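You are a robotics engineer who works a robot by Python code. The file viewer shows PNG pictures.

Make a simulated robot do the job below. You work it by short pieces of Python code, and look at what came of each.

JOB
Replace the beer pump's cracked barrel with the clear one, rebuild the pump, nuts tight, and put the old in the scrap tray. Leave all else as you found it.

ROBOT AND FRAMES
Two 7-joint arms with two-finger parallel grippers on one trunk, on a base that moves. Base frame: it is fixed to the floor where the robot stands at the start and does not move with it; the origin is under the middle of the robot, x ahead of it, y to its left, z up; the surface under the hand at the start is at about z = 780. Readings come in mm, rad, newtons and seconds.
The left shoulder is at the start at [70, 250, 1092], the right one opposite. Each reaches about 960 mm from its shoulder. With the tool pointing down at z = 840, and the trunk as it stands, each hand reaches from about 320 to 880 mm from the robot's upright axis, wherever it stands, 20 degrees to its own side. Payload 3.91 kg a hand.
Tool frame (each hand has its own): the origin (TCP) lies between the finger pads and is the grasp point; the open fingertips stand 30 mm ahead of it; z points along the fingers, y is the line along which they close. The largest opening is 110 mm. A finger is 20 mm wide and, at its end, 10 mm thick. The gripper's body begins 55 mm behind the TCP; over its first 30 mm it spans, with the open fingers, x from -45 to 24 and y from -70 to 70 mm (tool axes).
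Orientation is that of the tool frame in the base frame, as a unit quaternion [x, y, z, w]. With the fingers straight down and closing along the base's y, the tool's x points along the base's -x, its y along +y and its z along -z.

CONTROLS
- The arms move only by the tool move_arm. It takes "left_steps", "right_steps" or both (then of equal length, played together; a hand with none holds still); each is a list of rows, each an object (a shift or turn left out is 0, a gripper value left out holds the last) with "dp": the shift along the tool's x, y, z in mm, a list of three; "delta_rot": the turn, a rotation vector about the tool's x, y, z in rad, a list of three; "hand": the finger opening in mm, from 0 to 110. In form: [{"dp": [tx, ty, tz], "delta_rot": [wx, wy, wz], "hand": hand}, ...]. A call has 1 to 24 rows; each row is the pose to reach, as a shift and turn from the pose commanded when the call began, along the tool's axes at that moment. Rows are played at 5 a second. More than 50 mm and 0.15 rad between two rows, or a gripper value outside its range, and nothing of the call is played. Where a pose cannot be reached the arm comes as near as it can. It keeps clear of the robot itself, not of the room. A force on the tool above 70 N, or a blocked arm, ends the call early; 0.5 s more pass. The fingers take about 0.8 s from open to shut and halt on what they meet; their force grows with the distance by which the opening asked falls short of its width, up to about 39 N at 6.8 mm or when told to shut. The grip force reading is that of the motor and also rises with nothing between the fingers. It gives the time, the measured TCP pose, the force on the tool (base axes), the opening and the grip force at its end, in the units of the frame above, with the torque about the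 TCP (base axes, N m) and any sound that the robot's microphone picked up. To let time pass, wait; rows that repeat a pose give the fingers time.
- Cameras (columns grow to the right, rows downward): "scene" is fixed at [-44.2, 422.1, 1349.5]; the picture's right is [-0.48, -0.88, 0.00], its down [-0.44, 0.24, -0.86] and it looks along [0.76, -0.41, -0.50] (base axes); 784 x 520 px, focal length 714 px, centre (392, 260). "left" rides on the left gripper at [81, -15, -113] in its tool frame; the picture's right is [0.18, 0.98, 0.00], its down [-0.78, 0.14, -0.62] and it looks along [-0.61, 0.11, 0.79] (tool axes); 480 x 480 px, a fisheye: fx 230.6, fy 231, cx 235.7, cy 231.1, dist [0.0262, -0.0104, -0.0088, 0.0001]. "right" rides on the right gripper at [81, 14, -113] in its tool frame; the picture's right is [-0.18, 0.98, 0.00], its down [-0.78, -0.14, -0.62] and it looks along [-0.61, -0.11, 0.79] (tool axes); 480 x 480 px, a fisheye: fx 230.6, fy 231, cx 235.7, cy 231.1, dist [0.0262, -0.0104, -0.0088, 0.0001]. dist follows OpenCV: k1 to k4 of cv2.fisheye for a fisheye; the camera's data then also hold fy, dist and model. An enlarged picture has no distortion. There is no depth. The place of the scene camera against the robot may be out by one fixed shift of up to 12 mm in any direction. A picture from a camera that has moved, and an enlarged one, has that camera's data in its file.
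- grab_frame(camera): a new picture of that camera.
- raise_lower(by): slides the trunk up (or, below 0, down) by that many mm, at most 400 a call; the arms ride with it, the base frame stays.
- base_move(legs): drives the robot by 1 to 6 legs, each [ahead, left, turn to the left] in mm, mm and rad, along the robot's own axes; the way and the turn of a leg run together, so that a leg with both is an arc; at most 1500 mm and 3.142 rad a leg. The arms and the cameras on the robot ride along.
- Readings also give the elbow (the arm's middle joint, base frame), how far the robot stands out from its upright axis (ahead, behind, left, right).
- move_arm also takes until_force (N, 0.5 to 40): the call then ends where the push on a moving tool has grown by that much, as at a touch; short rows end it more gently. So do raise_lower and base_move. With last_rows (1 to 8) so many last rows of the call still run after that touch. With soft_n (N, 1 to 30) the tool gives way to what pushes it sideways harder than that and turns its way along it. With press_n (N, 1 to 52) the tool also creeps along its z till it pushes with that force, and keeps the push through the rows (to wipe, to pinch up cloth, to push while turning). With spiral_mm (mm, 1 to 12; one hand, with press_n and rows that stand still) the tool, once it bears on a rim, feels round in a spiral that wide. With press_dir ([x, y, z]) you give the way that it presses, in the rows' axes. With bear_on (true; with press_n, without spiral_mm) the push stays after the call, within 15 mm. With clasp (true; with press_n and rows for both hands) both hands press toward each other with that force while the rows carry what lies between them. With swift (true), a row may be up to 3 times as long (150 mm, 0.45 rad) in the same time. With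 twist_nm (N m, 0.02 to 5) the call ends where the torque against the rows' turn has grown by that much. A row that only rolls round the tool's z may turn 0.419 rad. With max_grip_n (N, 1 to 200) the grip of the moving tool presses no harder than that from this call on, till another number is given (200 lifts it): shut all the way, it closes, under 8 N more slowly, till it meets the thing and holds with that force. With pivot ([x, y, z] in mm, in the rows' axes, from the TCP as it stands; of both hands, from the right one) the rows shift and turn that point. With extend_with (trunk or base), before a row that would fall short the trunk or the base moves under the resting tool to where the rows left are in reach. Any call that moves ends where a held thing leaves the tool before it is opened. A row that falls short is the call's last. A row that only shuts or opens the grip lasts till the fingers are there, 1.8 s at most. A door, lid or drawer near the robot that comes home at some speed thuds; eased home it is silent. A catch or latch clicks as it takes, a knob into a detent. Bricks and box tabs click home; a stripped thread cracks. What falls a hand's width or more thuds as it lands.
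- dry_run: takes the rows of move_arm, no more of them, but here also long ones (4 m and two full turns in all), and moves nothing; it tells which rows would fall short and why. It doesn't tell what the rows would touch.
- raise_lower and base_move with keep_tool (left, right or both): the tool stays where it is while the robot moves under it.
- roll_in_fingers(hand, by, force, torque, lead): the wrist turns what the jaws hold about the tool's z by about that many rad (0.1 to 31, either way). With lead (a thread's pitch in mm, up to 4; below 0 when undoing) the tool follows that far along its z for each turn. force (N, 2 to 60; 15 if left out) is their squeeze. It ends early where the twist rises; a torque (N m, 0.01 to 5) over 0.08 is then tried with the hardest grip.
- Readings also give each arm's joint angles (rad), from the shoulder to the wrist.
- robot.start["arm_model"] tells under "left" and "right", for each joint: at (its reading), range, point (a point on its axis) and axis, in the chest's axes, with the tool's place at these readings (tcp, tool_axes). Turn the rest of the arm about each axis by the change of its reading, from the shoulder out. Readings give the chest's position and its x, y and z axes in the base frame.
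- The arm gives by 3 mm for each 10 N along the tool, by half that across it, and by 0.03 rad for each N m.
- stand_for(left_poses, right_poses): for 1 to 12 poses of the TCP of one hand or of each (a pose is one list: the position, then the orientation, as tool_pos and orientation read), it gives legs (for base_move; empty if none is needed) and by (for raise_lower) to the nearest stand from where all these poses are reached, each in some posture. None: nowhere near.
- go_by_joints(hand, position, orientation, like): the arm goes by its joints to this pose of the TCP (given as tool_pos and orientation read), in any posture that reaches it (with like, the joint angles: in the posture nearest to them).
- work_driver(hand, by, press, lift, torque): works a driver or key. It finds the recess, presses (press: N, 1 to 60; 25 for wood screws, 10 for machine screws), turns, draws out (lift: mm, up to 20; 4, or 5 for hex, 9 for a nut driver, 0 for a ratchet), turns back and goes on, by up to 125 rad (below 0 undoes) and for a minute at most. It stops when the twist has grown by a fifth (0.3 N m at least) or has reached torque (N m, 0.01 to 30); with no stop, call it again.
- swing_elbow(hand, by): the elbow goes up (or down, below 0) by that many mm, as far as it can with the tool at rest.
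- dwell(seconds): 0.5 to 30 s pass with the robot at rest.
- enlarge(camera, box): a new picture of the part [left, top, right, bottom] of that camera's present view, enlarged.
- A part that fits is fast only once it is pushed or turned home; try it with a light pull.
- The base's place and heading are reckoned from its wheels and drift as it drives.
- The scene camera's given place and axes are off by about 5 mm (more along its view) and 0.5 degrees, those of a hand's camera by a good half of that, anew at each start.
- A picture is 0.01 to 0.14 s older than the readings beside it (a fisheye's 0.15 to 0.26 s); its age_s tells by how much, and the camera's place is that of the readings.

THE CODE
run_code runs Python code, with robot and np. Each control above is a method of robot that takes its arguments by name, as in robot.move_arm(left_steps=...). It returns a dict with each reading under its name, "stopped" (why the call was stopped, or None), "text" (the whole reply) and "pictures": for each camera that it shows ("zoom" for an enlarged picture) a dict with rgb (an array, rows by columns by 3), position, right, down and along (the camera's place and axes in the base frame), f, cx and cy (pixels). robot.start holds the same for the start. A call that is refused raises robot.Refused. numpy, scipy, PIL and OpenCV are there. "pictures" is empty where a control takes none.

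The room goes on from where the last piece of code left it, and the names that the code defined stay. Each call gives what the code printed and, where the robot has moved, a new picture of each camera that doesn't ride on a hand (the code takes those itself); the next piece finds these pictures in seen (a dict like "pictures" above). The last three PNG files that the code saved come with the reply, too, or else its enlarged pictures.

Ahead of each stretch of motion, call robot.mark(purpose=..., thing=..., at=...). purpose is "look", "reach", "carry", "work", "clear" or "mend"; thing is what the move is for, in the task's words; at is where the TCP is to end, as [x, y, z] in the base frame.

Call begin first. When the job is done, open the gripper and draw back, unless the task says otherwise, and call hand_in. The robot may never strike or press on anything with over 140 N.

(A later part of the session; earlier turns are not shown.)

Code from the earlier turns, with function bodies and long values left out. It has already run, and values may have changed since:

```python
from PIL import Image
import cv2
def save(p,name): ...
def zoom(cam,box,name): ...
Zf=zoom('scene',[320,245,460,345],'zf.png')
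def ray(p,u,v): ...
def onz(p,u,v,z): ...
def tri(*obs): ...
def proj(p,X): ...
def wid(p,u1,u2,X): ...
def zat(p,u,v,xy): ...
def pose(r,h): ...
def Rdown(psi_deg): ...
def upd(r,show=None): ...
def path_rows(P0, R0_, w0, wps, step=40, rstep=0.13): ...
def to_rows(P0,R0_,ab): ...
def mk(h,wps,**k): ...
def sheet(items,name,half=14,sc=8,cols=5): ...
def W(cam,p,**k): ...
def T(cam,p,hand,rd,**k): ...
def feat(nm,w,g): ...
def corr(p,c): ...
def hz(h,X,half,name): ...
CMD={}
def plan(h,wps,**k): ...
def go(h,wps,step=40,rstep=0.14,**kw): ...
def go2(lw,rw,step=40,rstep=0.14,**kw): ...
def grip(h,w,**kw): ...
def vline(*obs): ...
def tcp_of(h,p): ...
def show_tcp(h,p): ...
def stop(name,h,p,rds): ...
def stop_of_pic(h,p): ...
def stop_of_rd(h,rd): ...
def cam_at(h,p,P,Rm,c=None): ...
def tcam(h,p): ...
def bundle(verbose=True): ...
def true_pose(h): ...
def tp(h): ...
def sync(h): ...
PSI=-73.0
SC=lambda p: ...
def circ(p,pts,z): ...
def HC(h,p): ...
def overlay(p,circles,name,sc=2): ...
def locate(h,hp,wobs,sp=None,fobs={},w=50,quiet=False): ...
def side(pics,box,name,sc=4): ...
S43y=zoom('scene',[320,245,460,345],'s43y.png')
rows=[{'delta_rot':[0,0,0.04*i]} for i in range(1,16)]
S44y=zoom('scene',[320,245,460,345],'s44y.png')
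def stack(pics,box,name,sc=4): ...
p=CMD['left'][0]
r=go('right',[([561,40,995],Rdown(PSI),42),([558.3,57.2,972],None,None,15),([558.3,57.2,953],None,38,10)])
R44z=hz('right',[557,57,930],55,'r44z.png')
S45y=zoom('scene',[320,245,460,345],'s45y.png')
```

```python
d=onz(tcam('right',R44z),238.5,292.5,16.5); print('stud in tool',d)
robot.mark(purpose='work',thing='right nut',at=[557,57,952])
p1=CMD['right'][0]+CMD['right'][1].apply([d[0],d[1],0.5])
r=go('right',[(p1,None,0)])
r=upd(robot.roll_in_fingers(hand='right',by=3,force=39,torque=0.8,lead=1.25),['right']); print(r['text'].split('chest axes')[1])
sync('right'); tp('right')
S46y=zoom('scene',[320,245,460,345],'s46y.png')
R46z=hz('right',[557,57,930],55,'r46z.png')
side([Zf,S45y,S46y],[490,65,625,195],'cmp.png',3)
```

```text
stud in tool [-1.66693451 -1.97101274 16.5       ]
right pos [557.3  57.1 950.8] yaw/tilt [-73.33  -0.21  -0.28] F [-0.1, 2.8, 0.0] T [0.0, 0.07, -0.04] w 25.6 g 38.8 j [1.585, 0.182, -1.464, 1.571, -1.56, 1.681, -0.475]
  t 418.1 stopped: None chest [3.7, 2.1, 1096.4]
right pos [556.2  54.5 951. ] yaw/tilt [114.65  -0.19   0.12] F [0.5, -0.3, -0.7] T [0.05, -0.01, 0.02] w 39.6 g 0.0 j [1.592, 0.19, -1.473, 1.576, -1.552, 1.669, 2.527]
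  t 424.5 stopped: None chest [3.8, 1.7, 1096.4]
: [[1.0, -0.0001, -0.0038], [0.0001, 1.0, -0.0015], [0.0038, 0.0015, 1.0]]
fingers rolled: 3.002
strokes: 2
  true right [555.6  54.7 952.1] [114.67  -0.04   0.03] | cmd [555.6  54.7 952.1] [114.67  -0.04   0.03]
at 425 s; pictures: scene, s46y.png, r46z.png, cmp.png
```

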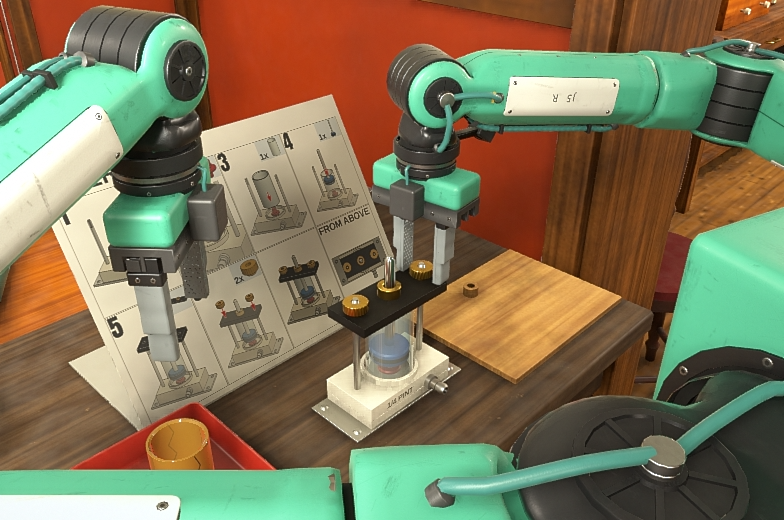

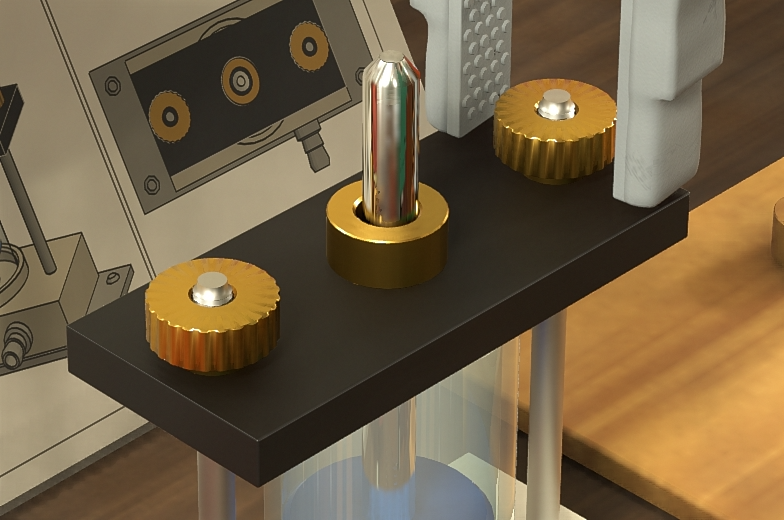

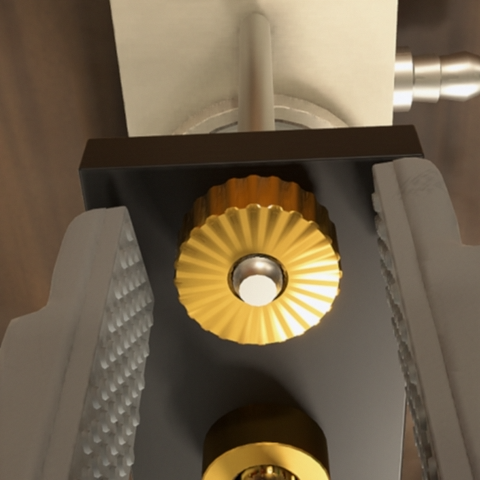

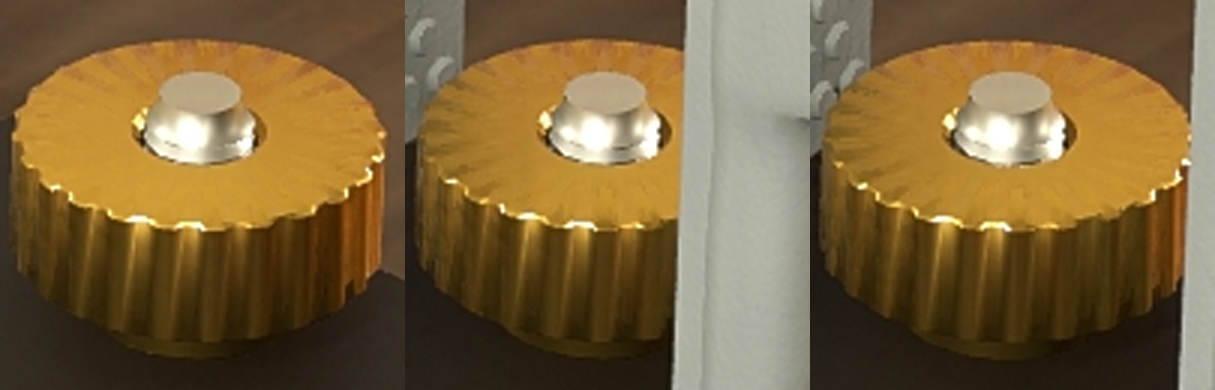

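```python
d=onz(tcam('right',R46z),258,290,16); print('stud in tool',d)
p1=CMD['right'][0]+CMD['right'][1].apply([d[0],d[1],0])
r=go('right',[(p1,None,0)])
rows=[{'delta_rot':[0,0,0.04*i]} for i in range(1,7)]
r=upd(robot.move_arm(right_steps=rows,twist_nm=0.75),['right']); print(r['text'].split('chest axes')[1]); sync('right')
S47y=zoom('scene',[320,245,460,345],'s47y.png')
side([S46y,S47y],[490,65,625,195],'cmp.png',4)
```

```text
stud in tool [-1.99356367 -0.30765809 16.        ]
right pos [557.2  56.1 950.1] yaw/tilt [114.65  -0.03   0.16] F [1.6, -1.4, 1.1] T [-0.16, 0.18, -0.06] w 25.8 g 39.3 j [1.592, 0.185, -1.475, 1.573, -1.553, 1.67, 2.527]
  t 425.1 stopped: None chest [4.0, 1.3, 1096.5]
right pos [556.1  58.2 951.4] yaw/tilt [101.93   0.     0.  ] F [2.9, 2.2, 1.3] T [0.04, 0.0, 0.47] w 25.2 g 39.3 j [1.592, 0.185, -1.477, 1.576, -1.553, 1.667, 2.752]
  t 426.7 stopped: None chest [4.2, 2.0, 1096.4]
: [[1.0, 0.0001, -0.0042], [-0.0001, 1.0, -0.0018], [0.0042, 0.0018, 1.0]]
at 427 s; pictures: scene, s47y.png, cmp.png
```

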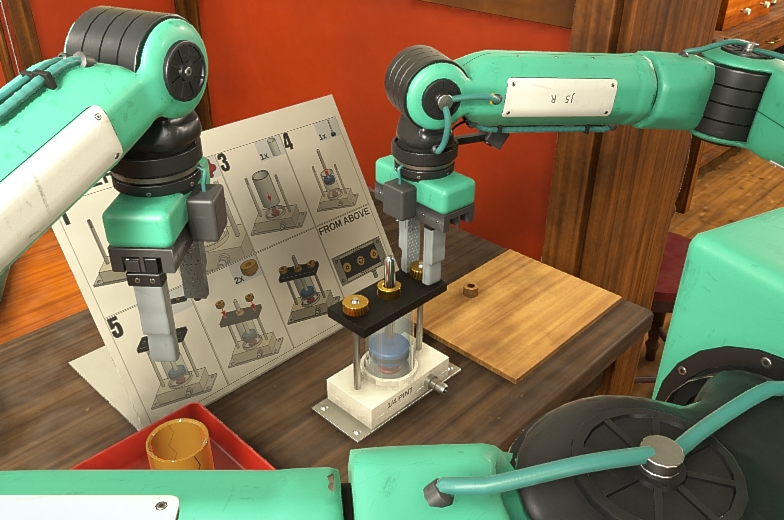

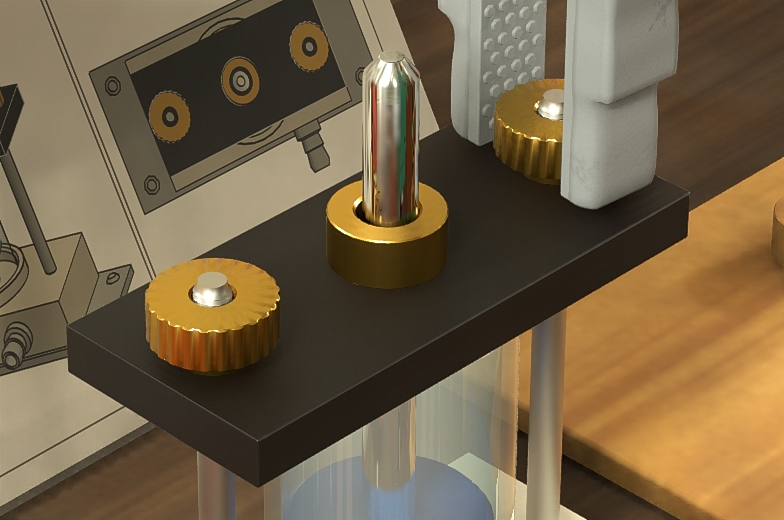

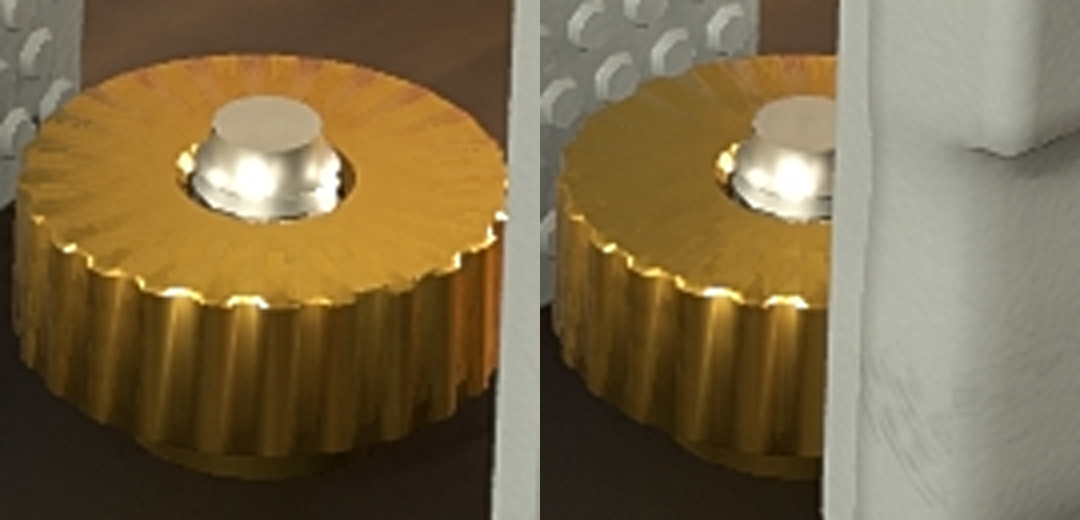

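```python
robot.mark(purpose='clear',thing='right nut',at=[575,-130,1035])
r=grip('right',40)
p=CMD['right'][0]
r=go('right',[([p[0],p[1]-1,985],None,None,17),([575,-130,1035],None,80,32)])
F1=zoom('scene',[290,240,560,450],'f1.png')
F2=robot.grab_frame(camera='left')['pictures']['left']; save(F2,'f2.png')
F3=zoom('scene',[330,300,450,400],'f3.png')
```

```text
right pos [556.9  55.8 950.9] yaw/tilt [100.96   0.16   0.02] F [-0.4, 0.4, 0.5] T [0.01, 0.01, -0.01] w 40.3 g 0.0 j [1.592, 0.185, -1.477, 1.574, -1.553, 1.669, 2.77]
  t 427.3 stopped: None chest [3.9, 1.7, 1096.4]
   mean F [0.87, 0.75, 0.16]
right pos [ 573.4 -132.3 1034.9] yaw/tilt [100.96   0.15   0.18] F [0.5, 0.5, 0.1] T [0.0, 0.02, -0.04] w 80.2 g 0.0 j [1.73, 0.597, -1.44, 1.738, -1.405, 1.763, 2.543]
  t 429.9 stopped: None chest [3.9, 0.3, 1095.4]
at 430 s; pictures: scene, f1.png, f2.png, f3.png
```

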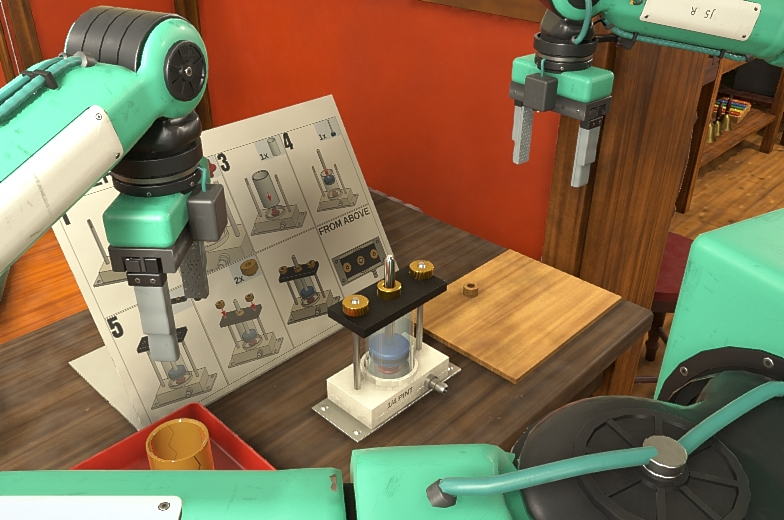

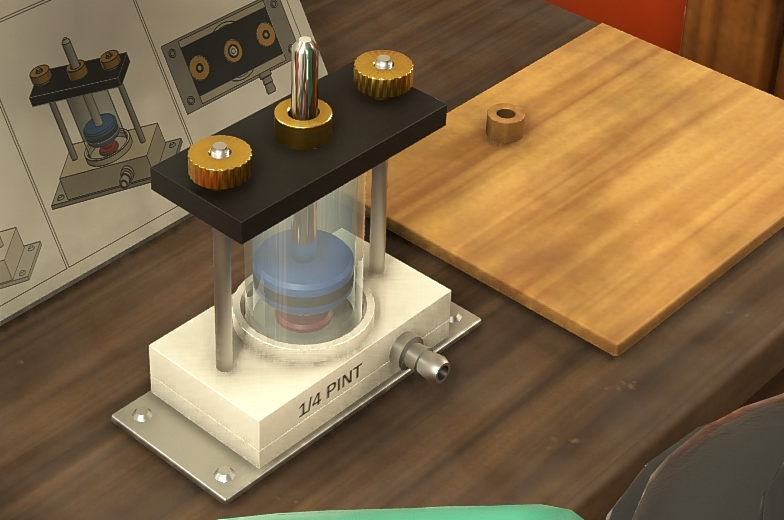

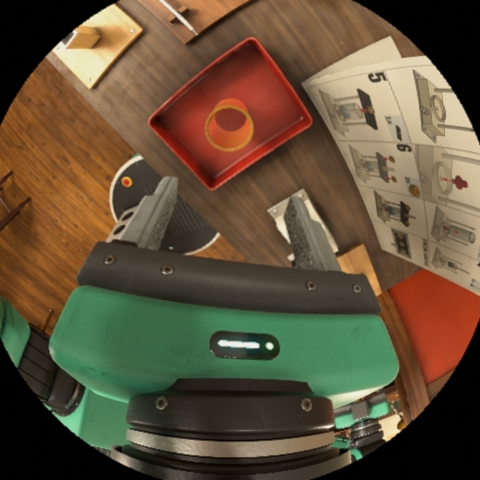

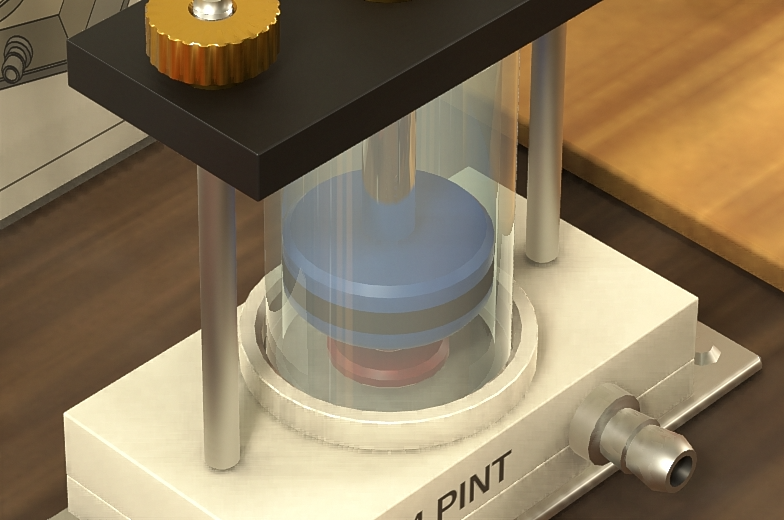

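Request:
hand_in()

```text
Handed in.
```

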